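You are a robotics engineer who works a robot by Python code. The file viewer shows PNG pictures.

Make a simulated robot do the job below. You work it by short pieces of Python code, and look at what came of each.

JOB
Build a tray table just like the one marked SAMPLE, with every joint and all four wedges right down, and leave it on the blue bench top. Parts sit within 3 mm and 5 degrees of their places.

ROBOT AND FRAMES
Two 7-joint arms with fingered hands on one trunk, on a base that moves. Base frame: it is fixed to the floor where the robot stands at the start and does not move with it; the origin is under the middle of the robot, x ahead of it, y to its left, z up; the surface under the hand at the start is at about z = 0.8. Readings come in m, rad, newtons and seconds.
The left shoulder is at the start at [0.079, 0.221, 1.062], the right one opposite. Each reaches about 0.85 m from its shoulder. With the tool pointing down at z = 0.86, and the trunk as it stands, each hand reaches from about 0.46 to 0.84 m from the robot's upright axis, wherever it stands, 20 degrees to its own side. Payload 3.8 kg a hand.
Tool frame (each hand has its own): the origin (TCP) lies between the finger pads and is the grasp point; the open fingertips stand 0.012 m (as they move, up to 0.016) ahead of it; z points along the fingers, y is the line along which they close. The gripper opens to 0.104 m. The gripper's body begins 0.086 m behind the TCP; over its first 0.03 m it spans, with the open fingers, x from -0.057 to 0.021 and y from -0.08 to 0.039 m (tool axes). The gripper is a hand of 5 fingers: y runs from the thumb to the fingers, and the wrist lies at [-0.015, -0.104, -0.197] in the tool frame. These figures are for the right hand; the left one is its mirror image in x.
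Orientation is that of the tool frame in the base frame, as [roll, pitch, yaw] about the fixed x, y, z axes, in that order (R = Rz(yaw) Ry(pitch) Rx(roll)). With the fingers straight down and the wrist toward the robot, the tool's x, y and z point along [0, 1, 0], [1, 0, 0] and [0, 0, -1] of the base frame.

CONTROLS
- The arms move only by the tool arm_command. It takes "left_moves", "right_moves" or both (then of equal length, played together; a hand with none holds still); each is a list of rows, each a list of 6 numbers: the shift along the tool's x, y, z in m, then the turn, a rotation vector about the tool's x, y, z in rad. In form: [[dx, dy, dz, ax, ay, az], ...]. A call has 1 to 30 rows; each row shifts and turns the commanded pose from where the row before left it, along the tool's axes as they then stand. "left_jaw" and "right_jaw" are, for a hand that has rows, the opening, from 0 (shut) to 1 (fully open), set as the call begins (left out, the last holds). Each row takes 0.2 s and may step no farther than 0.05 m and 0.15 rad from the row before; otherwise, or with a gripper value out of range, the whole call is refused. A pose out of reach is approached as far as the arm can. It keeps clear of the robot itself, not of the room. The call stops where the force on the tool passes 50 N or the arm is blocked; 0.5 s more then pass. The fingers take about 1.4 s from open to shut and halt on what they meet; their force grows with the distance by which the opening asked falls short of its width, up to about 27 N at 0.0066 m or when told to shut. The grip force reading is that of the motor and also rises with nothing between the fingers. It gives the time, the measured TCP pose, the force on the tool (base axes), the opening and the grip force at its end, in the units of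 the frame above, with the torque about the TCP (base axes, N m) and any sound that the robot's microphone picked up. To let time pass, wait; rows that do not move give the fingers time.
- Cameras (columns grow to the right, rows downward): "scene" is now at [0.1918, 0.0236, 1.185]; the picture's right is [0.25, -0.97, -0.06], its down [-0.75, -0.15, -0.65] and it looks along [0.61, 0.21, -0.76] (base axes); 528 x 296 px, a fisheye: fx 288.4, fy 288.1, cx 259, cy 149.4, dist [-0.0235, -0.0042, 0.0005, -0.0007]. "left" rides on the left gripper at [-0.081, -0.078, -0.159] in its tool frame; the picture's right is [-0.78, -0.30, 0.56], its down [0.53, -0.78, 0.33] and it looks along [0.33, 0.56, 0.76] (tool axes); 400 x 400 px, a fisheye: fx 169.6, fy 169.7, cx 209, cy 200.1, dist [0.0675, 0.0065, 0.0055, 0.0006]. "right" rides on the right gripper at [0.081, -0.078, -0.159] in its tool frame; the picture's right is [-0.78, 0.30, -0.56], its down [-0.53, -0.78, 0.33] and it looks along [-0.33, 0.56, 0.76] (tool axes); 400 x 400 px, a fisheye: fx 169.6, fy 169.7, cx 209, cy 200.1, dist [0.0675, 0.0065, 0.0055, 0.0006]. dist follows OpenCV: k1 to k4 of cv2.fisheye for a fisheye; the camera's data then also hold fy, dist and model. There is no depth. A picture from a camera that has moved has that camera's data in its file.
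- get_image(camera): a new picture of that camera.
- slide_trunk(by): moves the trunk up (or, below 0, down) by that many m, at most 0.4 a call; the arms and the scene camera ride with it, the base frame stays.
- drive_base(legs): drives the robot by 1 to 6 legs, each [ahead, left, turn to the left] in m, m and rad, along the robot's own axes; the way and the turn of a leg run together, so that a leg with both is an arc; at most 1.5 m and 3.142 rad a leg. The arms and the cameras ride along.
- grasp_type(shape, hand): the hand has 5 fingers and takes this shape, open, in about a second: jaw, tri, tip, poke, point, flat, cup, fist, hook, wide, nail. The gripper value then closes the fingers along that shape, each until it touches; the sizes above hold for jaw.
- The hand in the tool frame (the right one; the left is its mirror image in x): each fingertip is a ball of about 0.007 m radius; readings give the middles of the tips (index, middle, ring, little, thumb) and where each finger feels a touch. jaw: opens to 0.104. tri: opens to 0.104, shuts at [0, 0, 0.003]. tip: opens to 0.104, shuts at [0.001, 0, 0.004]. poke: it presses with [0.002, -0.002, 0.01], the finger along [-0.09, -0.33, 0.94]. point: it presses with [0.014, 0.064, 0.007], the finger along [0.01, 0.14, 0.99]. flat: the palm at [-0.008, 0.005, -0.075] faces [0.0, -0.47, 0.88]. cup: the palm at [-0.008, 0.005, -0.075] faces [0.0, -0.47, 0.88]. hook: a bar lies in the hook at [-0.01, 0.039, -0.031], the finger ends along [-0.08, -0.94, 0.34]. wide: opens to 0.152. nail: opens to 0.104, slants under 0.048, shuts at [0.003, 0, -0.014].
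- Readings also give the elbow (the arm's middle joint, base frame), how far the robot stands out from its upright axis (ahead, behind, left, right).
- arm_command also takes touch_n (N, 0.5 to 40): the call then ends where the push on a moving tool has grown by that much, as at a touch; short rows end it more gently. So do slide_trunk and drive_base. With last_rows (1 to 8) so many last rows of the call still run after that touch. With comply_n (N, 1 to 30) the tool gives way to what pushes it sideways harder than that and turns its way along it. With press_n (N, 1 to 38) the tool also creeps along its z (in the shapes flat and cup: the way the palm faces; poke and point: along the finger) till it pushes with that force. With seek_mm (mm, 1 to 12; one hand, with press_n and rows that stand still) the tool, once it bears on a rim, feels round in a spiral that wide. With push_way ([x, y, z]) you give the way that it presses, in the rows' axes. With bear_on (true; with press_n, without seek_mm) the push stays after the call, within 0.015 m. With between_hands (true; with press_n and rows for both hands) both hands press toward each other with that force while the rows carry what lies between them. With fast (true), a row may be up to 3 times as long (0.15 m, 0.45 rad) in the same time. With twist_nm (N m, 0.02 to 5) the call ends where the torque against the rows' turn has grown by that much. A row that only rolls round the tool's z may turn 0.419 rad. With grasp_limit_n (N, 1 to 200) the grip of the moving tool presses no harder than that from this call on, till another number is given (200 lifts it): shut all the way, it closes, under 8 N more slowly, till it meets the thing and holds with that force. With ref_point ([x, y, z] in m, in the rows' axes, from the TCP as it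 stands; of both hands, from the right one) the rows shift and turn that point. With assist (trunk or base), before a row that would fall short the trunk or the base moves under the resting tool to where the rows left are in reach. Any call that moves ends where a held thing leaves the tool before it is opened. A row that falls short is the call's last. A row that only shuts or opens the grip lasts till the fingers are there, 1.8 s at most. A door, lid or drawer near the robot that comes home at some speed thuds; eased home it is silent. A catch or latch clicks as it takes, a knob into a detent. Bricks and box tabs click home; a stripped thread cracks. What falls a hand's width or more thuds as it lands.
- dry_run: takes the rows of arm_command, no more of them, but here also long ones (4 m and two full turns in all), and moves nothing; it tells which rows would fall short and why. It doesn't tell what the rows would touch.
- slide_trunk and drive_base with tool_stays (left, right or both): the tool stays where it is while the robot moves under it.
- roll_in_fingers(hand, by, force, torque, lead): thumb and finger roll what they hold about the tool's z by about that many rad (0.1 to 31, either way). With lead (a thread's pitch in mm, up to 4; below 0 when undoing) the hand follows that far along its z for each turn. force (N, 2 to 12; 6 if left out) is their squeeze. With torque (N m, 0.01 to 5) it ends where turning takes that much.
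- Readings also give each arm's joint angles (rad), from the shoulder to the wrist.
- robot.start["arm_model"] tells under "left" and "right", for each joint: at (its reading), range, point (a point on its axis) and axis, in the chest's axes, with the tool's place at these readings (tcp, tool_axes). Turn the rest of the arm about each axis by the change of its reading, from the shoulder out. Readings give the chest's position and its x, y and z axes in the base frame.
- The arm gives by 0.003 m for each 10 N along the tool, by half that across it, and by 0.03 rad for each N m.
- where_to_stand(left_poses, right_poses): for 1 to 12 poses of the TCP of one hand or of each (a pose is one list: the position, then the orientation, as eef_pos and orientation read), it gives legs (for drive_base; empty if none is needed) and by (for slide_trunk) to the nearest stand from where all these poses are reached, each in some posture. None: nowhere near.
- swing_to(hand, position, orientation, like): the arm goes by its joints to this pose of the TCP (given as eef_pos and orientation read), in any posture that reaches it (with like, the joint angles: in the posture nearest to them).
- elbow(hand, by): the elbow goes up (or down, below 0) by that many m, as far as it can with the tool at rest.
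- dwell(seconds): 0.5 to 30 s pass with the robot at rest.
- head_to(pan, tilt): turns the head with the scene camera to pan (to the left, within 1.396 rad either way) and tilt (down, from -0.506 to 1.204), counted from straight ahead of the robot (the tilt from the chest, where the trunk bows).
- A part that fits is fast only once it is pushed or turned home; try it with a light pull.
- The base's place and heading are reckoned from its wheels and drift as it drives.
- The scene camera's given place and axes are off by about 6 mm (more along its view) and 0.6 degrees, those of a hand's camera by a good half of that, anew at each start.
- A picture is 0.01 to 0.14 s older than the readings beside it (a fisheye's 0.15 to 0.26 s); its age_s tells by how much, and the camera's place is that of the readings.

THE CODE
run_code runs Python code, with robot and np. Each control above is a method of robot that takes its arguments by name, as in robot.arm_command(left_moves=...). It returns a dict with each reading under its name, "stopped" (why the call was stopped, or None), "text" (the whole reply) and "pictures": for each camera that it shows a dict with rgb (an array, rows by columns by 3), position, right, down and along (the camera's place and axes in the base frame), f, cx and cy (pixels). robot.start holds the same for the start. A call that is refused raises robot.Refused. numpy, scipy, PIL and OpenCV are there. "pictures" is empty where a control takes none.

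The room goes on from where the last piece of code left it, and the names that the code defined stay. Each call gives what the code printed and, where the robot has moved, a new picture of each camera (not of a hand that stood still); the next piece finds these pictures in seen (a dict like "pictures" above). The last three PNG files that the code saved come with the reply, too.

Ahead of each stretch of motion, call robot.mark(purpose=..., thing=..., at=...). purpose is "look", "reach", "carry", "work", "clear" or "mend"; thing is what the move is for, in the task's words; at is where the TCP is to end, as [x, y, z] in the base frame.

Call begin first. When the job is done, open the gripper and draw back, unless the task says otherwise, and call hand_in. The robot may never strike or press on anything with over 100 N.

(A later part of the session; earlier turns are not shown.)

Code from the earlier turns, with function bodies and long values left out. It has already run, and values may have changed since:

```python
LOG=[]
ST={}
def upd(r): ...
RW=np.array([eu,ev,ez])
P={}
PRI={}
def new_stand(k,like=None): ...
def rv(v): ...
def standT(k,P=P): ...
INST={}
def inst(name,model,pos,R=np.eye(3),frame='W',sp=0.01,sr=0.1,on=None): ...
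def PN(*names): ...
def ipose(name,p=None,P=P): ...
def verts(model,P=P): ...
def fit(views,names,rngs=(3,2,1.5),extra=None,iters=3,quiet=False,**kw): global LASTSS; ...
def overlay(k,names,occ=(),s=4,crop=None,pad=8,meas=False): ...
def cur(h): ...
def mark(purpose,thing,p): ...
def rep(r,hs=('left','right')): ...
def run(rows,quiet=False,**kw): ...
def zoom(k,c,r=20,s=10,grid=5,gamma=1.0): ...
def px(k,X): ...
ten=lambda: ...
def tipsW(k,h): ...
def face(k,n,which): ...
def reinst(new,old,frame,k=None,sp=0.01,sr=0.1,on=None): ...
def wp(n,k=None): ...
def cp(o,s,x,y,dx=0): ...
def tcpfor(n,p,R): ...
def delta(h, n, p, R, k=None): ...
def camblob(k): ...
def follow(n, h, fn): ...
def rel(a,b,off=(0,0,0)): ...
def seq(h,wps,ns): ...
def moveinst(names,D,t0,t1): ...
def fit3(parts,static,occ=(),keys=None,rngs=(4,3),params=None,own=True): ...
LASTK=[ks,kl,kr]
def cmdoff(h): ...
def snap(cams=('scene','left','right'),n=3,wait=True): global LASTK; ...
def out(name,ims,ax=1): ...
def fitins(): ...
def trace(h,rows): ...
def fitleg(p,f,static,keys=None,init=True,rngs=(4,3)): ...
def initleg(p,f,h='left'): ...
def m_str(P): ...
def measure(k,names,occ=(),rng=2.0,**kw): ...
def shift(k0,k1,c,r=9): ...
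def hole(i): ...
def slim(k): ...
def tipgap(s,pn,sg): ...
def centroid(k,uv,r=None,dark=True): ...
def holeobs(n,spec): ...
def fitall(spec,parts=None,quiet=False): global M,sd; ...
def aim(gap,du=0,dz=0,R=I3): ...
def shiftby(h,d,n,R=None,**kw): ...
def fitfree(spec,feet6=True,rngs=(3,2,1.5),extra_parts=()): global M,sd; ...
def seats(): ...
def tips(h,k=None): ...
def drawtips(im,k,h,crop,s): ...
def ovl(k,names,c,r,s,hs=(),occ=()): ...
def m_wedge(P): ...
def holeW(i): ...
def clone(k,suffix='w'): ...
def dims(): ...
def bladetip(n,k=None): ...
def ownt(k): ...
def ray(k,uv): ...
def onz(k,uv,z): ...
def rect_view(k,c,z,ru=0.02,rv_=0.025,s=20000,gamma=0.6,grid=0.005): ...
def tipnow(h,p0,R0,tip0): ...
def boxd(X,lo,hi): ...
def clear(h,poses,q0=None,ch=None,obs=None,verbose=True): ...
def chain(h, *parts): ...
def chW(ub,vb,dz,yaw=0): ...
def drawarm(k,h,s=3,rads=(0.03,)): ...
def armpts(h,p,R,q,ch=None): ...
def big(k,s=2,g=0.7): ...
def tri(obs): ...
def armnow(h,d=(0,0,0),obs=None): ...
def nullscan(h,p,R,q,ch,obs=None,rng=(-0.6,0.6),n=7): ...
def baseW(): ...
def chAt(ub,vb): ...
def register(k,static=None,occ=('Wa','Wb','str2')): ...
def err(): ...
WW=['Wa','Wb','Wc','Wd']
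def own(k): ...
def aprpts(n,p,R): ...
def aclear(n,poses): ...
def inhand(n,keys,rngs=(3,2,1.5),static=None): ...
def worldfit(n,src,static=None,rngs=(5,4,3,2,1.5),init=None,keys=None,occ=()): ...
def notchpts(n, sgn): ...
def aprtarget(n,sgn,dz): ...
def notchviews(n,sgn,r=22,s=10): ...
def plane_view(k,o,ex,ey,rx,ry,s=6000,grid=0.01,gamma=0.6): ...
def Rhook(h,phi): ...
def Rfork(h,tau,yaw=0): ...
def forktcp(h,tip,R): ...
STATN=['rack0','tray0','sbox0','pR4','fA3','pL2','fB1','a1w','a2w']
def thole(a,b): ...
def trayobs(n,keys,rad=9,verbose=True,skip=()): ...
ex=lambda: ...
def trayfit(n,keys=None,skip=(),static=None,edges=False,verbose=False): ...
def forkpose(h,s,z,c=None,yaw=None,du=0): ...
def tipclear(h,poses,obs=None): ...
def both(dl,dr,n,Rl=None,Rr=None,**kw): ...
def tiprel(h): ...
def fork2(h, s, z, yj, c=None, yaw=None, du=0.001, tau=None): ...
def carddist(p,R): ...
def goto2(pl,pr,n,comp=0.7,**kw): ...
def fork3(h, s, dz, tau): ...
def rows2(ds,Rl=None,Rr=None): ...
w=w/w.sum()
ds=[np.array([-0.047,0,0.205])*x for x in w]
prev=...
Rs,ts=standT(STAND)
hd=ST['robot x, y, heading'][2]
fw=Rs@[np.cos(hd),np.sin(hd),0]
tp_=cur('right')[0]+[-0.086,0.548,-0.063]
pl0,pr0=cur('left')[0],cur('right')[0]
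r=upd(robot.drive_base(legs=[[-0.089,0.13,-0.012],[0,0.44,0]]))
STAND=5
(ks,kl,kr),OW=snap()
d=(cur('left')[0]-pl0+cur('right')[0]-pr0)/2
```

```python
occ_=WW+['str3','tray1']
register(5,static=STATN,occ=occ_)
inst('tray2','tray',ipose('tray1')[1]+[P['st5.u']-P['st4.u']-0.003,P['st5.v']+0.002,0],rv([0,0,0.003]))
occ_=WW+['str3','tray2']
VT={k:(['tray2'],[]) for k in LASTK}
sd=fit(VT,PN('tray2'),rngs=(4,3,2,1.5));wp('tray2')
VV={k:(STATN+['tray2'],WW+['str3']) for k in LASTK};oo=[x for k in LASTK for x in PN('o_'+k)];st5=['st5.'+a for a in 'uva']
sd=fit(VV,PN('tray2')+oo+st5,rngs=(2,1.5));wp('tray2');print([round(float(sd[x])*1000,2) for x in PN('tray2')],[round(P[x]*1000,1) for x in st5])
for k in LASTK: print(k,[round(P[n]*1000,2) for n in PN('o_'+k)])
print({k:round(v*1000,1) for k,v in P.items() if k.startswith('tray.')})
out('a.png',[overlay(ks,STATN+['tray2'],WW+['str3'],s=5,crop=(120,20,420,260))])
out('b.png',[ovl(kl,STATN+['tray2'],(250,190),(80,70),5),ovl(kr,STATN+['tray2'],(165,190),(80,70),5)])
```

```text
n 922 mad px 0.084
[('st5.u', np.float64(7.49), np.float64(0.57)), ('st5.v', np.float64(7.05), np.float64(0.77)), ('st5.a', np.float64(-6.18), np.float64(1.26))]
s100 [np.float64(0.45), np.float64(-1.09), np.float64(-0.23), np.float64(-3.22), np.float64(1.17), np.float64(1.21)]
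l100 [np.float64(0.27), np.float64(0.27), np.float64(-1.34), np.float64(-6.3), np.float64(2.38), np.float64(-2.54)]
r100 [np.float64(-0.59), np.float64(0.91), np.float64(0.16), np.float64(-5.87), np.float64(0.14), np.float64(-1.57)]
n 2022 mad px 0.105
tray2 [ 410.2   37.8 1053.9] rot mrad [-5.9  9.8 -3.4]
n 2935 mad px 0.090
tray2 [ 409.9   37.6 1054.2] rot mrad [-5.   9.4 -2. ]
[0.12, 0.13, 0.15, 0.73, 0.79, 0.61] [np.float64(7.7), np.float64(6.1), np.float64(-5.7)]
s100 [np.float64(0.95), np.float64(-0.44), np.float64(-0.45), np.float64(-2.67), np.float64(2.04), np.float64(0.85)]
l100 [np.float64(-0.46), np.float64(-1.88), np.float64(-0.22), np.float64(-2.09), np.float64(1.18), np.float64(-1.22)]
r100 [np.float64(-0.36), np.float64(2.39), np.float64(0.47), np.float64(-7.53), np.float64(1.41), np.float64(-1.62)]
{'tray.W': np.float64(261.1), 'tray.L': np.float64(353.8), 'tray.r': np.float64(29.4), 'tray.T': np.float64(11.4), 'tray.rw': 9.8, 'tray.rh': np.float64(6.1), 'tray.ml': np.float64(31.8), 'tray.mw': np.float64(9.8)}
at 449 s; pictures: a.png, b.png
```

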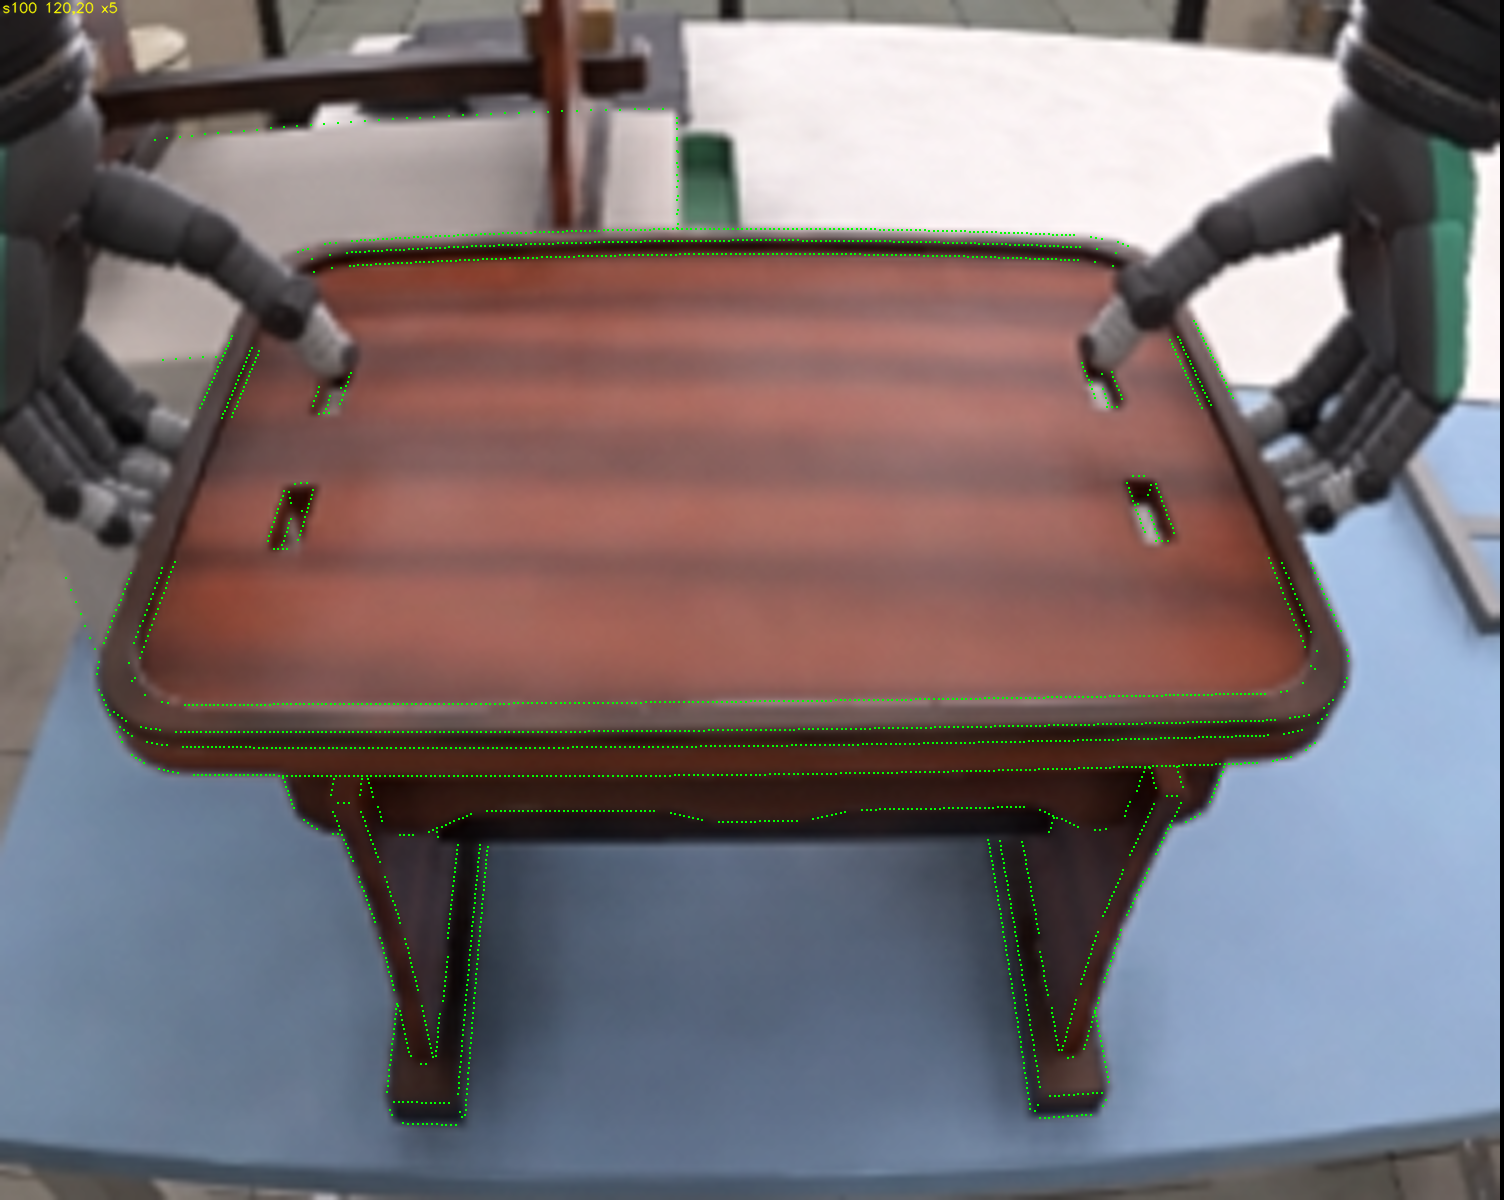

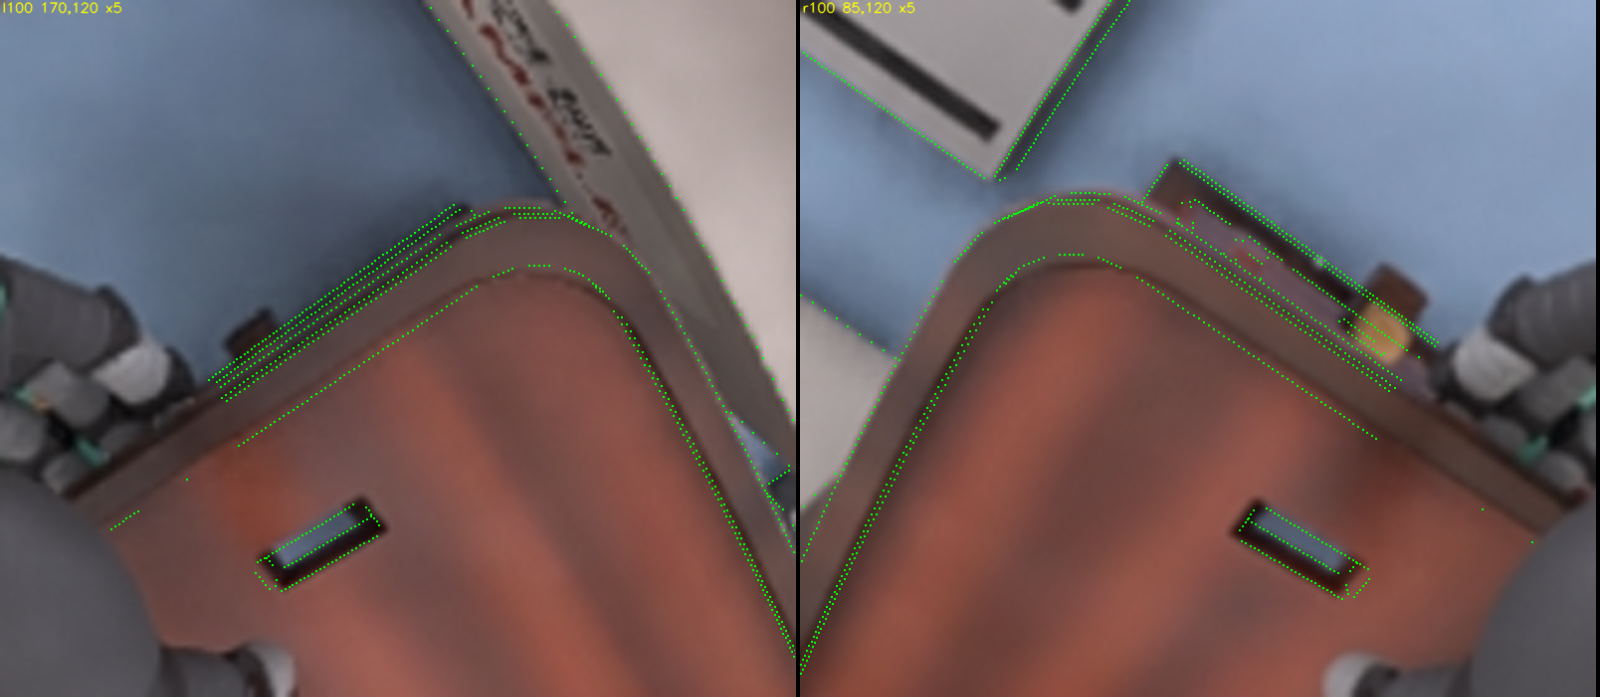

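```python
print(P['panel.tc'],P['S'])
init={'96':([546.6,-519.8,818.2],[-4.4,-3.8,10.1]),'95':([546.8,-520,823.6],[-0.4,-47.8,7.9]),'97':([547.4,-521.7,818.8],[-4.6,-16.1,13]),'98':([547.5,-522.0,849.8],[-5,-1.8,12]),'99':([500,-521.5,1054],[-5,0,12])}
for s_,(t,r_) in init.items(): inst('tq'+s_,'tray',np.array(t)/1000,rv(np.array(r_)/1000))
TB={s_:'tq'+s_ for s_ in init};TB['100']='tray2'
VB={c+s_:(STATN+[n],WW+['str3']) for s_,n in TB.items() for c in 'slr'}
dims=['tray.'+a for a in ('W','L','r','T','rw','rh','ml','mw')]
old={d:P[d] for d in dims}
for d,s_ in zip(dims,(0.005,0.005,0.005,0.0005,0.002,0.002,0.001,0.001)): PRI[d]=(P[d],s_)
import time;t0=time.time()
for s_,n in TB.items():
    V_={c+s_:VB[c+s_] for c in 'slr'};fit(V_,PN(n)+[x for k in V_ for x in PN('o_'+k)],rngs=(3,2),quiet=True,iters=2)
print(time.time()-t0)
sd=fit(VB,dims+[x for n in TB.values() for x in PN(n)],rngs=(3,2),iters=2)
print({d:(round(P[d]*1000,1),round(sd[d]*1000,2)) for d in dims},time.time()-t0)
for n in TB.values(): wp(n)
```

```text
0.03498716673767984 0.2674729100241959
19.488142251968384
n 16323 mad px 0.128
{'tray.W': (np.float64(259.8), np.float64(0.07)), 'tray.L': (np.float64(355.2), np.float64(0.08)), 'tray.r': (np.float64(29.2), np.float64(0.12)), 'tray.T': (np.float64(11.5), np.float64(0.09)), 'tray.rw': (np.float64(9.0), np.float64(0.05)), 'tray.rh': (np.float64(5.2), np.float64(0.06)), 'tray.ml': (np.float64(31.6), np.float64(0.11)), 'tray.mw': (np.float64(10.7), np.float64(0.05))} 40.52893924713135
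tq96 [ 545.5 -519.   819.4] rot mrad [ -8.9 -23.9   6.3]
tq95 [ 546.3 -518.8  823.7] rot mrad [ -0.6 -71.8   6.4]
tq97 [ 546.2 -521.2  819.1] rot mrad [ -9.8 -24.4   8. ]
tq98 [ 546.2 -521.8  849.4] rot mrad [ -7.3 -12.5  10.6]
tq99 [ 498.1 -521.  1055.5] rot mrad [-0.5  1.6 13.5]
tray2 [ 410.5   37.6 1053.6] rot mrad [-5.6  5.6 -1.6]
at 449 s; pictures: none, as the robot has not moved
```

```python
for s_,n in TB.items():
    V_={c+s_:VB[c+s_] for c in 'slr'};fit(V_,PN(n)+[x for k in V_ for x in PN('o_'+k)]+(st5 if s_=='100' else []),rngs=(2,),quiet=True,iters=2)
sd=fit(VB,dims+[x for n in TB.values() for x in PN(n)],rngs=(2,),iters=2)
print({d:round(float(P[d]*1000),1) for d in dims})
for n in TB.values(): wp(n)
for s_ in('96','100'):
    for c in 'slr': print(c+s_,[round(float(P[n]*1000),1) for n in PN('o_'+c+s_)])
def holez(k,n,a,b,r=16,s=12,names=None,occ=()):
    R,t=ipose(n);return ovl(k,names or [n],px(k,R@thole(a,b)()+t),r,s,occ=occ)
out('a.png',[np.hstack([holez('l100','tray2',1,1),holez('r100','tray2',1,-1),holez('l96','tq96',1,1),holez('r96','tq96',1,-1)]),np.hstack([holez('s100','tray2',-1,1),holez('s100','tray2',-1,-1),holez('l100','tray2',1,-1),holez('r100','tray2',1,1)])],ax=0)
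out('b.png',[ovl(kl,STATN+['tray2'],(270,190),(60,70),6),ovl(kr,STATN+['tray2'],(145,190),(60,70),6)])
```

```text
n 16028 mad px 0.119
{'tray.W': 259.3, 'tray.L': 355.8, 'tray.r': 29.3, 'tray.T': 11.3, 'tray.rw': 9.0, 'tray.rh': 5.3, 'tray.ml': 31.1, 'tray.mw': 10.7}
tq96 [ 545.5 -519.   819.4] rot mrad [ -9.  -22.1   6. ]
tq95 [ 546.2 -518.9  823.7] rot mrad [  1.2 -68.5   5.1]
tq97 [ 546.2 -521.3  819.4] rot mrad [-10.3 -24.9   7.6]
tq98 [ 546.2 -521.8  849.8] rot mrad [ -7.7 -11.1   9.6]
tq99 [ 498.3 -521.2 1055.4] rot mrad [-1.1 -0.7 12.8]
tray2 [ 410.9   37.6 1053.4] rot mrad [-7.2  0.3 -3.2]
s96 [0.0, -1.5, -1.1, -1.4, -2.3, 0.7]
l96 [0.2, -0.1, 2.3, -6.3, -0.0, 0.5]
r96 [1.1, 0.9, -0.6, -2.1, -3.8, 6.4]
s100 [0.7, -0.5, -1.0, -3.5, 1.3, 1.6]
l100 [-0.2, -1.5, 0.5, -2.2, 3.3, -2.8]
r100 [-0.3, 2.1, 0.7, -7.3, 1.5, -0.8]
at 449 s; pictures: a.png, b.png
```

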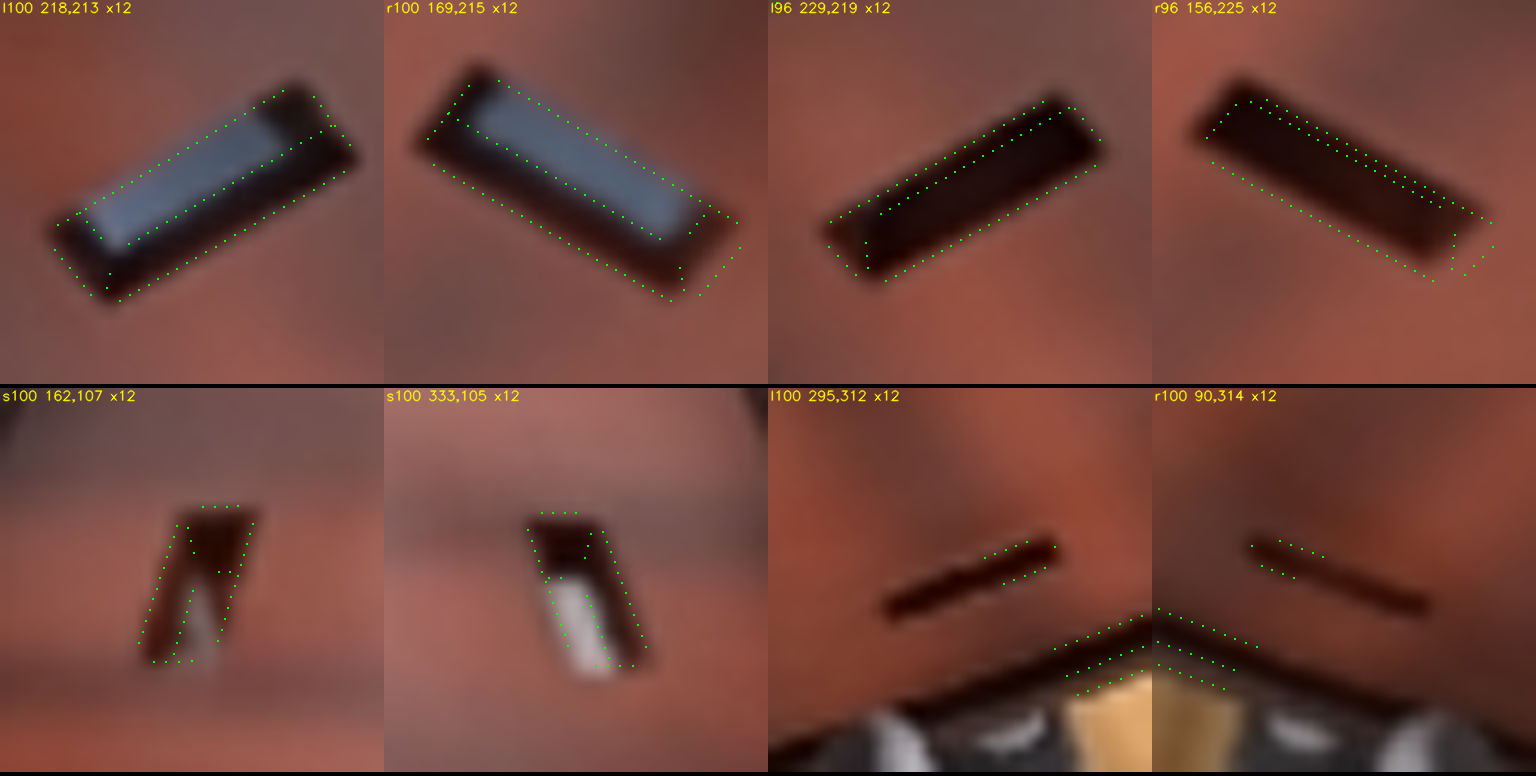

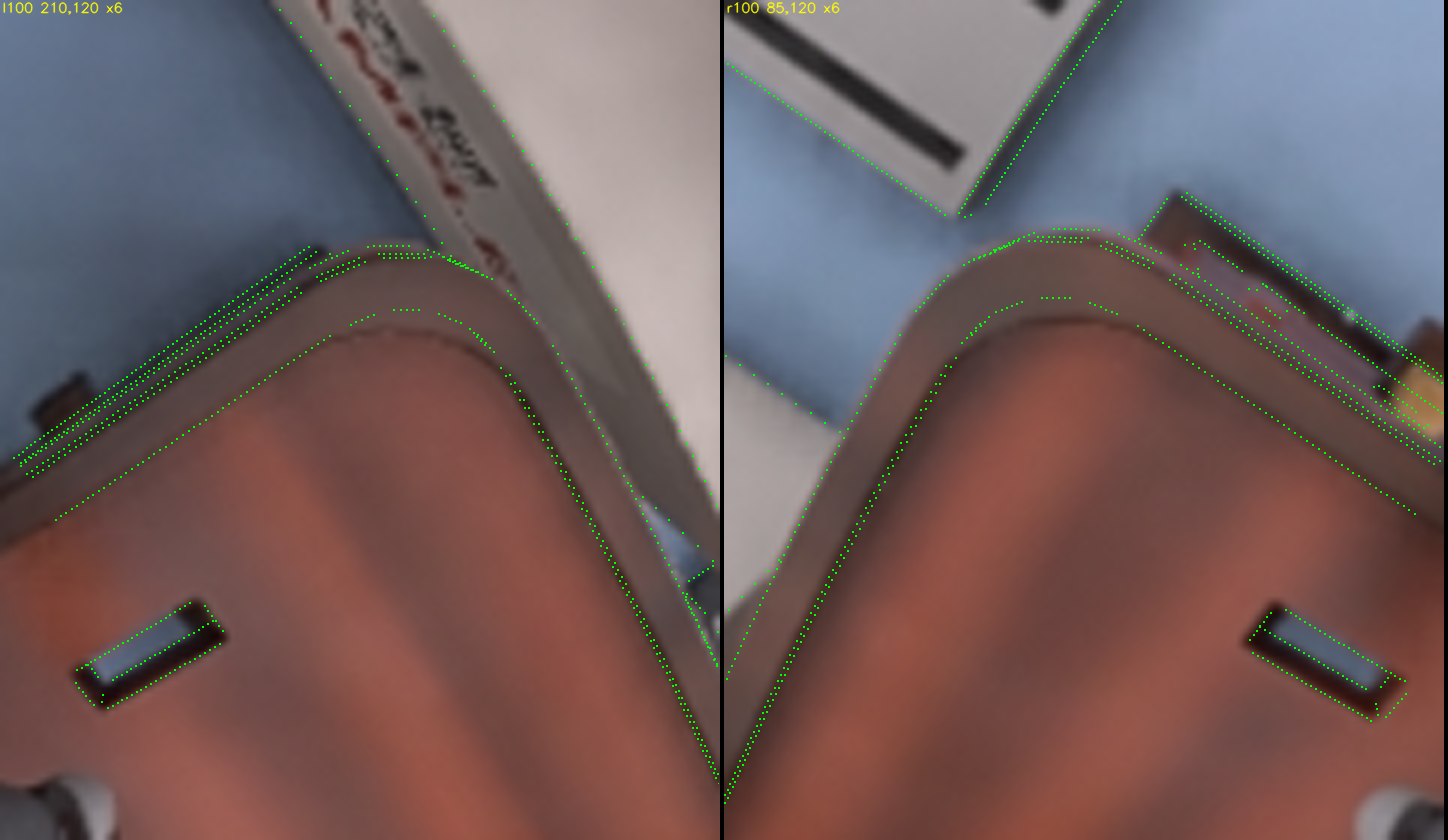

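```python
for n in WW+['str3']:
    R,t=ipose(n);V=verts(INST[n]['model'])@R.T+t;print(n,np.round(V.min(0)*1000),np.round(V.max(0)*1000))
for n in ('a1w','a2w','pR4','pL2'):
    R,t=ipose(n);V=verts(INST[n]['model'])@R.T+t;print(n,np.round(V.min(0)*1000),np.round(V.max(0)*1000))
def movetray(d,w,name,**kw):
    w=np.array(w,float);w/=w.sum();pl0,pr0=cur('left')[0],cur('right')[0]
    r=run(rows2([np.asarray(d)*x for x in w]),**kw)
    dd=(cur('left')[0]-pl0+cur('right')[0]-pr0)/2;R,t=ipose(name[0]);inst(name[1],'tray',t+dd,R);print('moved',np.round(dd*1000,1));return r
def tfit(n,st=False):
    V_={k:(STATN+[n],WW+['str3']) for k in LASTK};oo=[x for k in LASTK for x in PN('o_'+k)]
    sd=fit(V_,PN(n)+oo+(st5 if st else []),rngs=(3,2,1.5));wp(n)
    for k in LASTK: print(k,[round(float(P[x]*1000),1) for x in PN('o_'+k)])
mark('carry','tray',cur('right')[0]+[0.003,-0.012,-0.063])
r=movetray([0.0028,-0.0119,-0.0455],[0.4,0.8,1,1,0.8,0.5,0.25],('tray2','tray3'))
(ks,kl,kr),OW=snap()
tfit('tray3')
def holes(n,names=None,raw=False):
    nm=names or [n,'pR4','pL2'];R,t=ipose(n)
    sp=[(kl,1,1),(kr,1,-1),(ks,-1,1),(ks,-1,-1)]
    return np.vstack([np.hstack([holez(k,n,a,b,names=nm) for k,a,b in sp]),np.hstack([zoom(k,px(k,R@thole(a,b)()+t),16,12,grid=100,gamma=0.6) for k,a,b in sp])])
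out('a.png',[holes('tray3')])
out('b.png',[overlay(ks,STATN+['tray3'],WW+['str3'],s=5,crop=(120,40,420,260))])
```

```text
Wa [ 406. -131.  854.] [ 423. -115.  903.]
Wb [405. 139. 856.] [422. 155. 905.]
Wc [407. 166. 853.] [425. 182. 903.]
Wd [ 405. -105.  853.] [423. -88. 903.]
str3 [ 401. -148.  857.] [429. 194. 882.]
a1w [ 337. -133.  951.] [348. 185. 991.]
a2w [ 480. -133.  951.] [492. 185. 992.]
pR4 [ 315. -113.  803.] [ 512. -103. 1002.]
pL2 [317. 154. 803.] [ 513.  165. 1002.]
t 450.5 stopped: None
  left [ 430.   179.  1026.4] z [-0.006 -0.731 -0.683] y [ 0.002  0.683 -0.731] F [ 0.   5.5 -4.3] T [-0.02 -0.02 -0.23] open 0.0495 grip 0.1 q [ 1.54  0.83 -1.36  1.65  1.63 -1.58  2.39]
  right [ 429.8 -125.2 1025.2] z [-0.005  0.73  -0.683] y [-0.001 -0.683 -0.73 ] F [ 0.  -5.9 -4.6] T [-0.02 -0.08  0.21] open 0.0505 grip 0.2 q [ 1.45  0.89 -1.24  1.62  1.59 -1.64  2.27]
  > left_touch: [[-0.0074, 0.0316, -0.0081], -, [0.0285, 0.0314, -0.0074], [0.0463, 0.0313, -0.0095], -]
  > right_touch: [[0.0066, 0.0325, -0.0081], -, [-0.0281, 0.0307, -0.007], [-0.0462, 0.031, -0.0088], -]
  > left joints allow a turn about the tool's z of: [1.745, -1.047]
  > right joints allow a turn about the tool's z of: [1.222, -1.745]
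moved [  2.8 -12.2 -45.9]
n 2389 mad px 0.086
tray3 [ 414.1   24.9 1007.8] rot mrad [-5.4 -5.9 -0.1]
s101 [0.0, -1.0, -2.1, -3.9, -0.9, 1.3]
l101 [0.7, -2.2, 1.9, -2.6, 3.3, -1.3]
r101 [-0.3, -0.4, 1.5, -9.5, 3.8, 2.3]
at 451 s; pictures: scene, right, left, a.png, b.png
```

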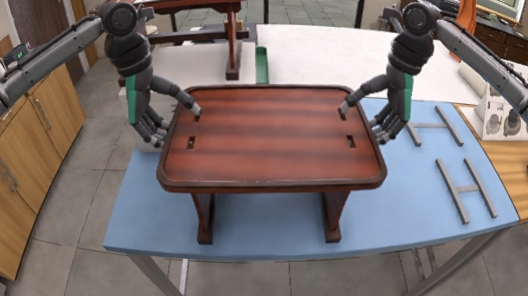

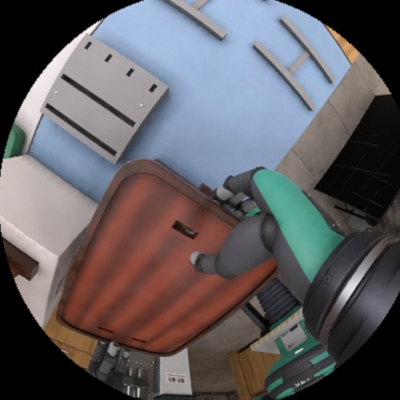

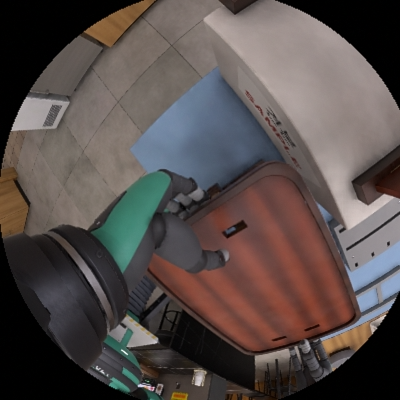

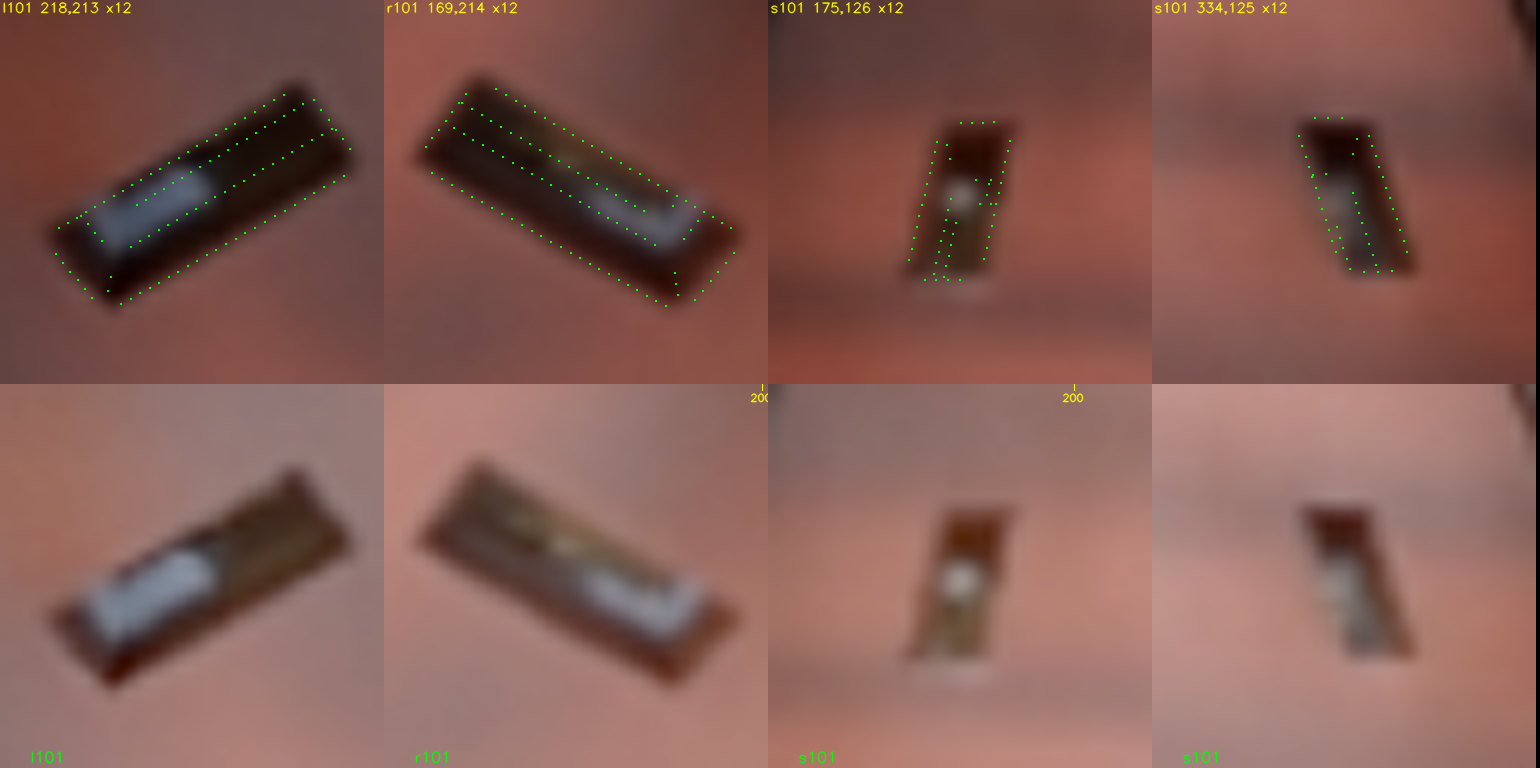

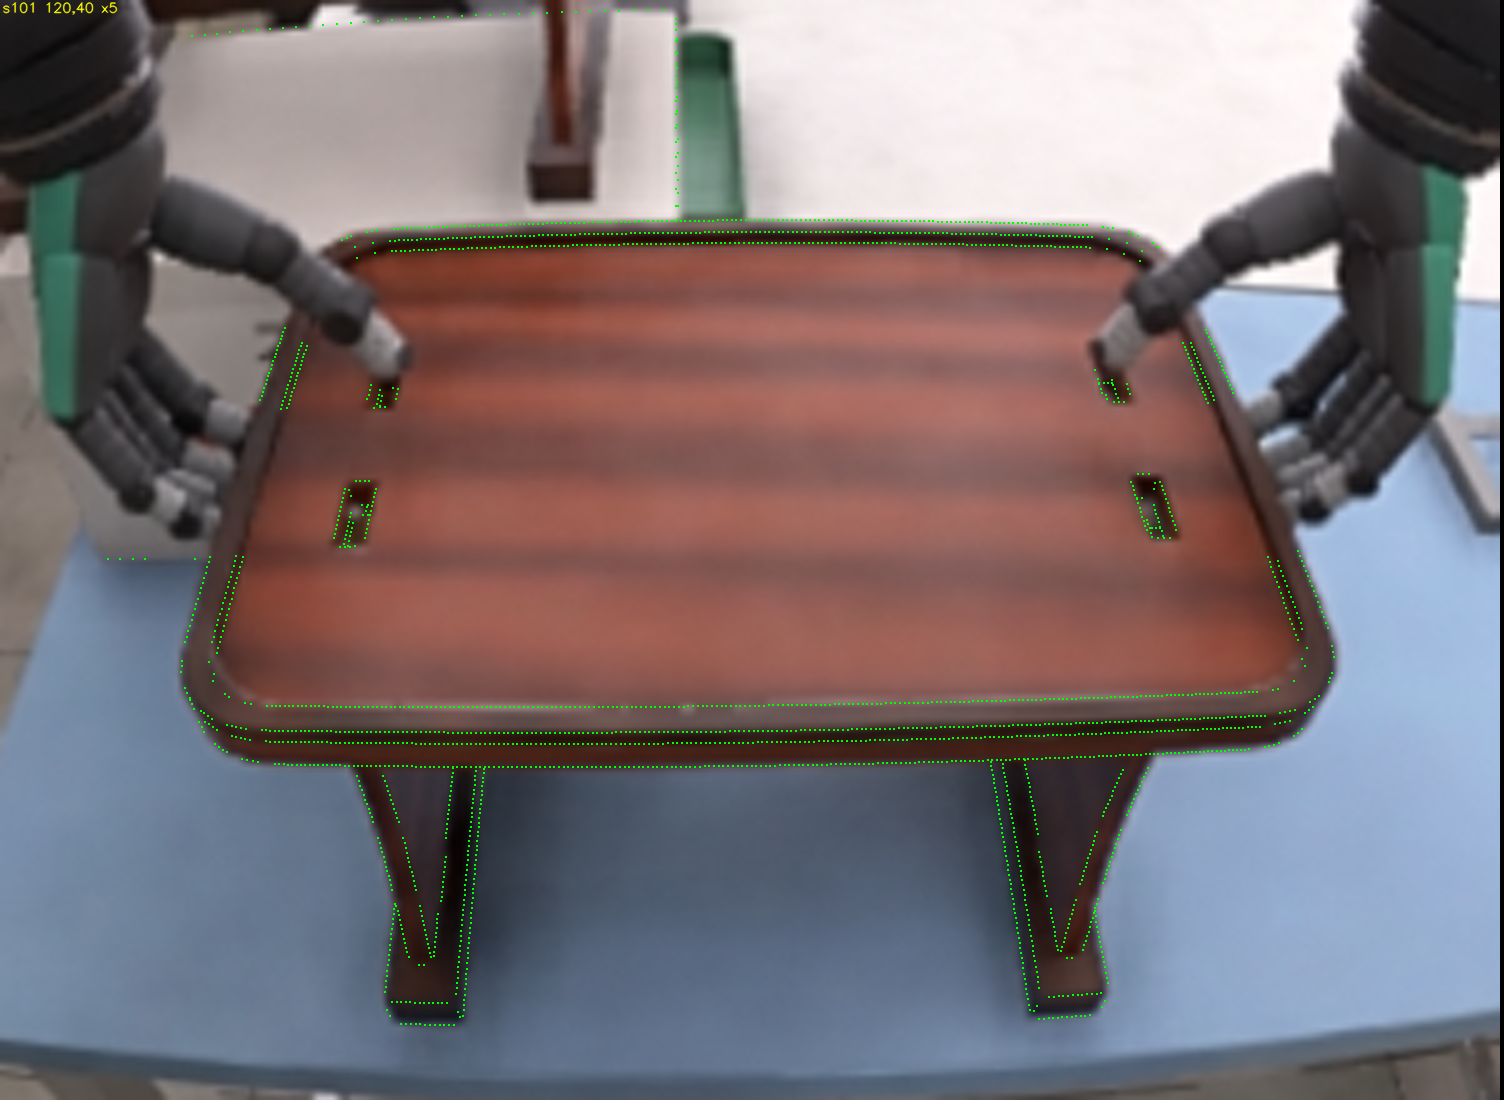

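```python
pl0,pr0=cur('left')[0],cur('right')[0]
ds=[[0,0.0006,-0.0015],[0,0.0005,-0.002]]+[[0,0,-0.002]]*9
r=run(rows2(ds),touch_n=3)
dd=(cur('left')[0]-pl0+cur('right')[0]-pr0)/2;R,t=ipose('tray3');inst('tray4','tray',t+dd,R);print('moved',np.round((cur('left')[0]-pl0)*1000,1),np.round((cur('right')[0]-pr0)*1000,1))
(ks,kl,kr),OW=snap()
tfit('tray4')
for h in ('left','right'): print(h,ST[h+'_touch'],ST[h+'_mean force'],np.round(cmdoff(h)*1000,1))
out('a.png',[holes('tray4')])
out('b.png',[overlay(ks,STATN+['tray4'],WW+['str3'],s=5,crop=(120,40,420,260))])
```

```text
t 453.5 stopped: stopped in row 10 (right hand): the force on the tool changed by as much as was asked; the commanded pose now lies on the row's line, as far along as the tool got
  left [ 429.6  181.8 1008.3] z [-0.012 -0.726 -0.688] y [ 0.005  0.688 -0.726] F [ 0.5  4.1 -1.7] T [-0.    0.02 -0.13] open 0.0489 grip 0.1 q [ 1.51  0.84 -1.38  1.65  1.61 -1.56  2.37]
  right [ 429.3 -124.6 1009.5] z [-0.013  0.724 -0.69 ] y [ 0.004 -0.69  -0.724] F [ 0.7 -4.5 -2.8] T [-0.03 -0.06  0.22] open 0.0499 grip 0.1 q [ 1.42  0.9  -1.25  1.63  1.57 -1.62  2.26]
  > left_touch: [[-0.0069, 0.0299, -0.0076], -, [0.0264, 0.0286, -0.0068], [0.0449, 0.0294, -0.0081], -]
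  > right_touch: [[0.006, 0.0317, -0.0083], -, [-0.0283, 0.0297, -0.0068], [-0.0463, 0.0288, -0.0093], -]
  > left joints allow a turn about the tool's z of: [1.571, -1.047]
  > right joints allow a turn about the tool's z of: [1.222, -1.571]
  > stopped in row 10 (right hand): the force on the tool changed by as much as was asked; the commanded pose now lies on the row's line, as far along as the tool got
moved [ -0.4   2.7 -18. ] [ -0.5   0.8 -15.6]
n 2009 mad px 0.112
tray4 [413.9  25.6 992.4] rot mrad [-9.1 -0.1 -5.1]
s102 [0.1, -1.0, -2.0, -3.1, -0.9, 0.4]
l102 [0.9, 0.7, 0.2, -5.1, 2.3, -3.0]
r102 [0.5, -0.5, 1.2, -7.3, 3.7, 2.8]
left [[-0.0075, 0.0308, -0.0085], None, [0.0262, 0.0302, -0.0085], [0.0446, 0.0303, -0.0087], None] [-1.77, 4.25, -0.42] [-0.4 -4.2  0.6]
right [[0.0068, 0.0311, -0.0093], None, None, [-0.0448, 0.0299, -0.0091], None] [1.48, -3.73, -1.13] [-0.2  1.4  0.3]
at 454 s; pictures: scene, right, left, a.png, b.png
```

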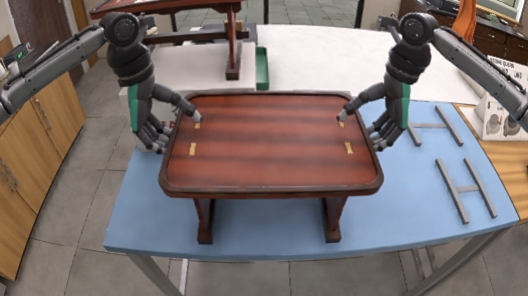

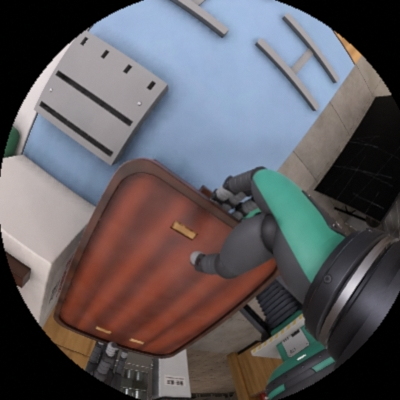

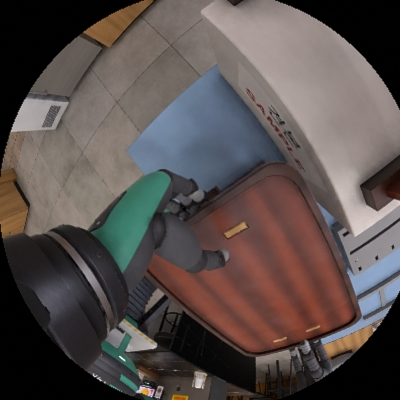

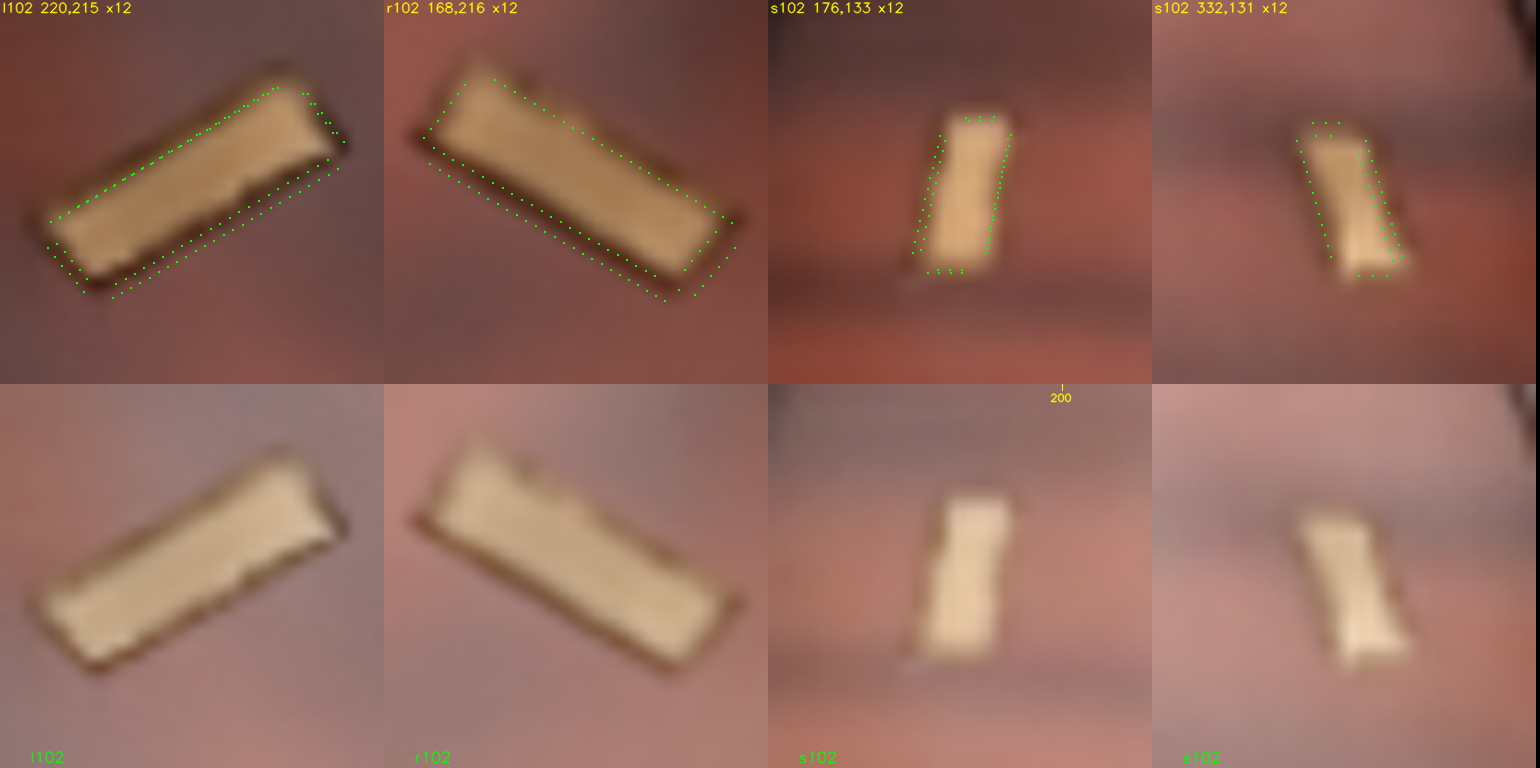

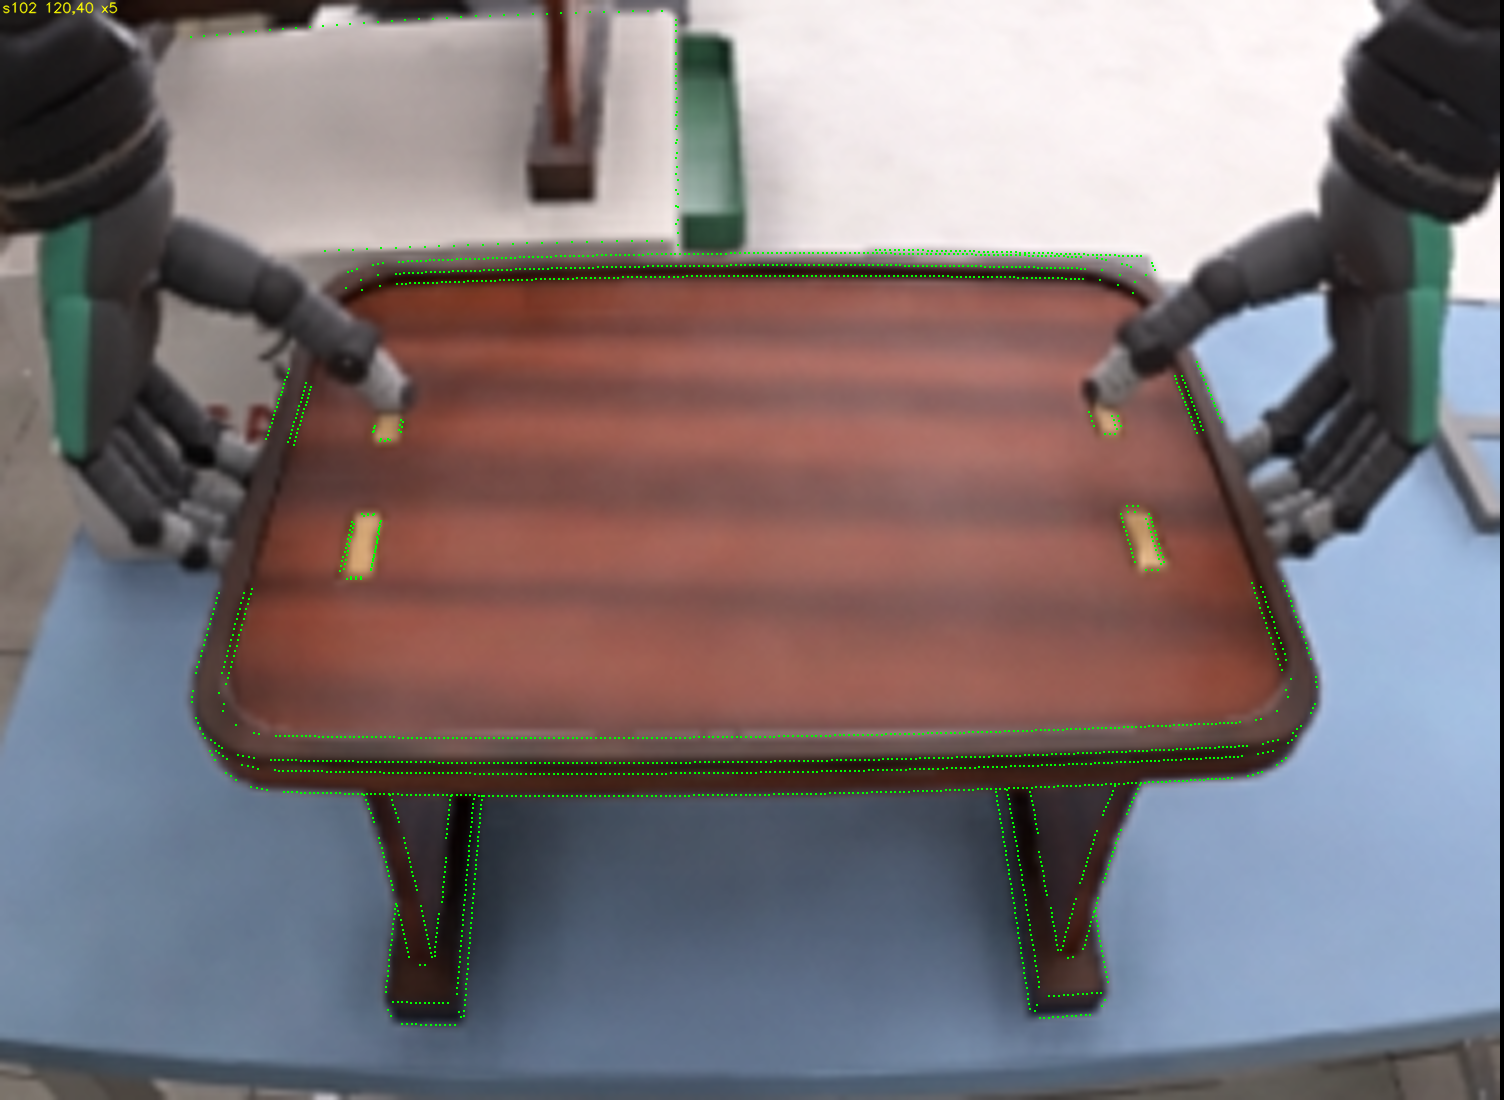

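```python
Rt_,tt_=ipose('tray4')
for h in ('left','right'): print(h,np.round(tiprel(h)*1000,1).tolist())
mark('work','tray',cur('right')[0]+[0,-0.008,-0.023])
def rowsLR(ds):
    # ds: [du, outward, dz], mirrored for the two hands
    rows={}
    for h,sg in (('left',1),('right',-1)):
        p,R=cur(h);rows[h+'_moves']=[[float(x) for x in np.r_[R.T@np.array([d[0],sg*d[1],d[2]]),0,0,0]] for d in ds]
    return rows
ds=[[0,0.003,-0.002],[0,0.003,-0.004],[0,0.002,-0.0045],[0,0.001,-0.004],[0,0,-0.003]]+[[0,0,-0.0015]]*9
r=run(rowsLR(ds),touch_n=11)
(ks,kl,kr),OW=snap()
R,t=ipose('tray4');inst('tray5','tray',t,R);tfit('tray5')
Rt_,tt_=ipose('tray5')
for h in ('left','right'): print(h,np.round(tiprel(h)*1000,1).tolist(),ST[h+'_touch'],ST[h+'_mean force'],np.round(cmdoff(h)*1000,1))
out('a.png',[holes('tray5')])
```

```text
left [[21.7, 174.2, -7.8], [4.1, 174.9, -8.3], [-13.0, 177.9, -5.4], [-30.1, 187.1, 2.4], [15.1, 131.3, 39.5]]
right [[21.9, -167.5, -10.2], [5.4, -169.5, -10.9], [-11.6, -171.6, -7.8], [-28.6, -181.4, -0.4], [16.3, -125.3, 38.6]]
t 457.3 stopped: None
  left [429.7 186.5 983.3] z [-0.001 -0.74  -0.672] y [ 0.004  0.672 -0.74 ] F [ 0.9  1.7 11.1] T [-0.31  0.02  0.02] open 0.0523 grip 0.1 q [ 1.46  0.86 -1.38  1.65  1.58 -1.49  2.35]
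  right [ 427.  -132.2  984.3] z [-0.003  0.735 -0.678] y [ 0.005 -0.678 -0.735] F [ 0.9 -1.7  9.1] T [0.27 0.02 0.  ] open 0.053 grip 0.0 q [ 1.37  0.92 -1.25  1.62  1.55 -1.56  2.23]
  > left_touch: [-, -, -, -, [0.0001, -0.0338, 0.0056]]
  > right_touch: [-, -, -, -, [-0.0001, -0.0333, 0.0076]]
  > left joints allow a turn about the tool's z of: [1.571, -1.222]
  > right joints allow a turn about the tool's z of: [1.222, -1.571]
n 2166 mad px 0.110
tray5 [414.2  26.  992.6] rot mrad [-5.7  2.7 -5.9]
s103 [1.2, -1.8, -1.2, -1.9, 0.9, 0.1]
l103 [-0.1, -0.5, -0.7, -4.7, 4.5, -1.0]
r103 [1.3, 0.0, -0.9, -6.4, 4.1, 1.1]
left [[21.4, 179.6, -34.4], [3.8, 180.2, -35.2], [-12.6, 184.0, -32.8], [-28.2, 194.2, -27.1], [14.1, 134.8, 15.9]] [None, None, None, None, [-0.0003, -0.0316, 0.0068]] [-0.14, 1.67, 10.72] [-0.1 -0.6 -4.5]
right [[23.3, -176.0, -35.0], [5.9, -177.3, -35.9], [-11.0, -179.2, -33.6], [-25.2, -190.7, -27.0], [15.5, -132.5, 15.0]] [None, None, None, None, [-0.0003, -0.0327, 0.0074]] [1.43, -1.01, 10.96] [-0.9 -0.3 -5.5]
at 458 s; pictures: scene, right, left, a.png
```

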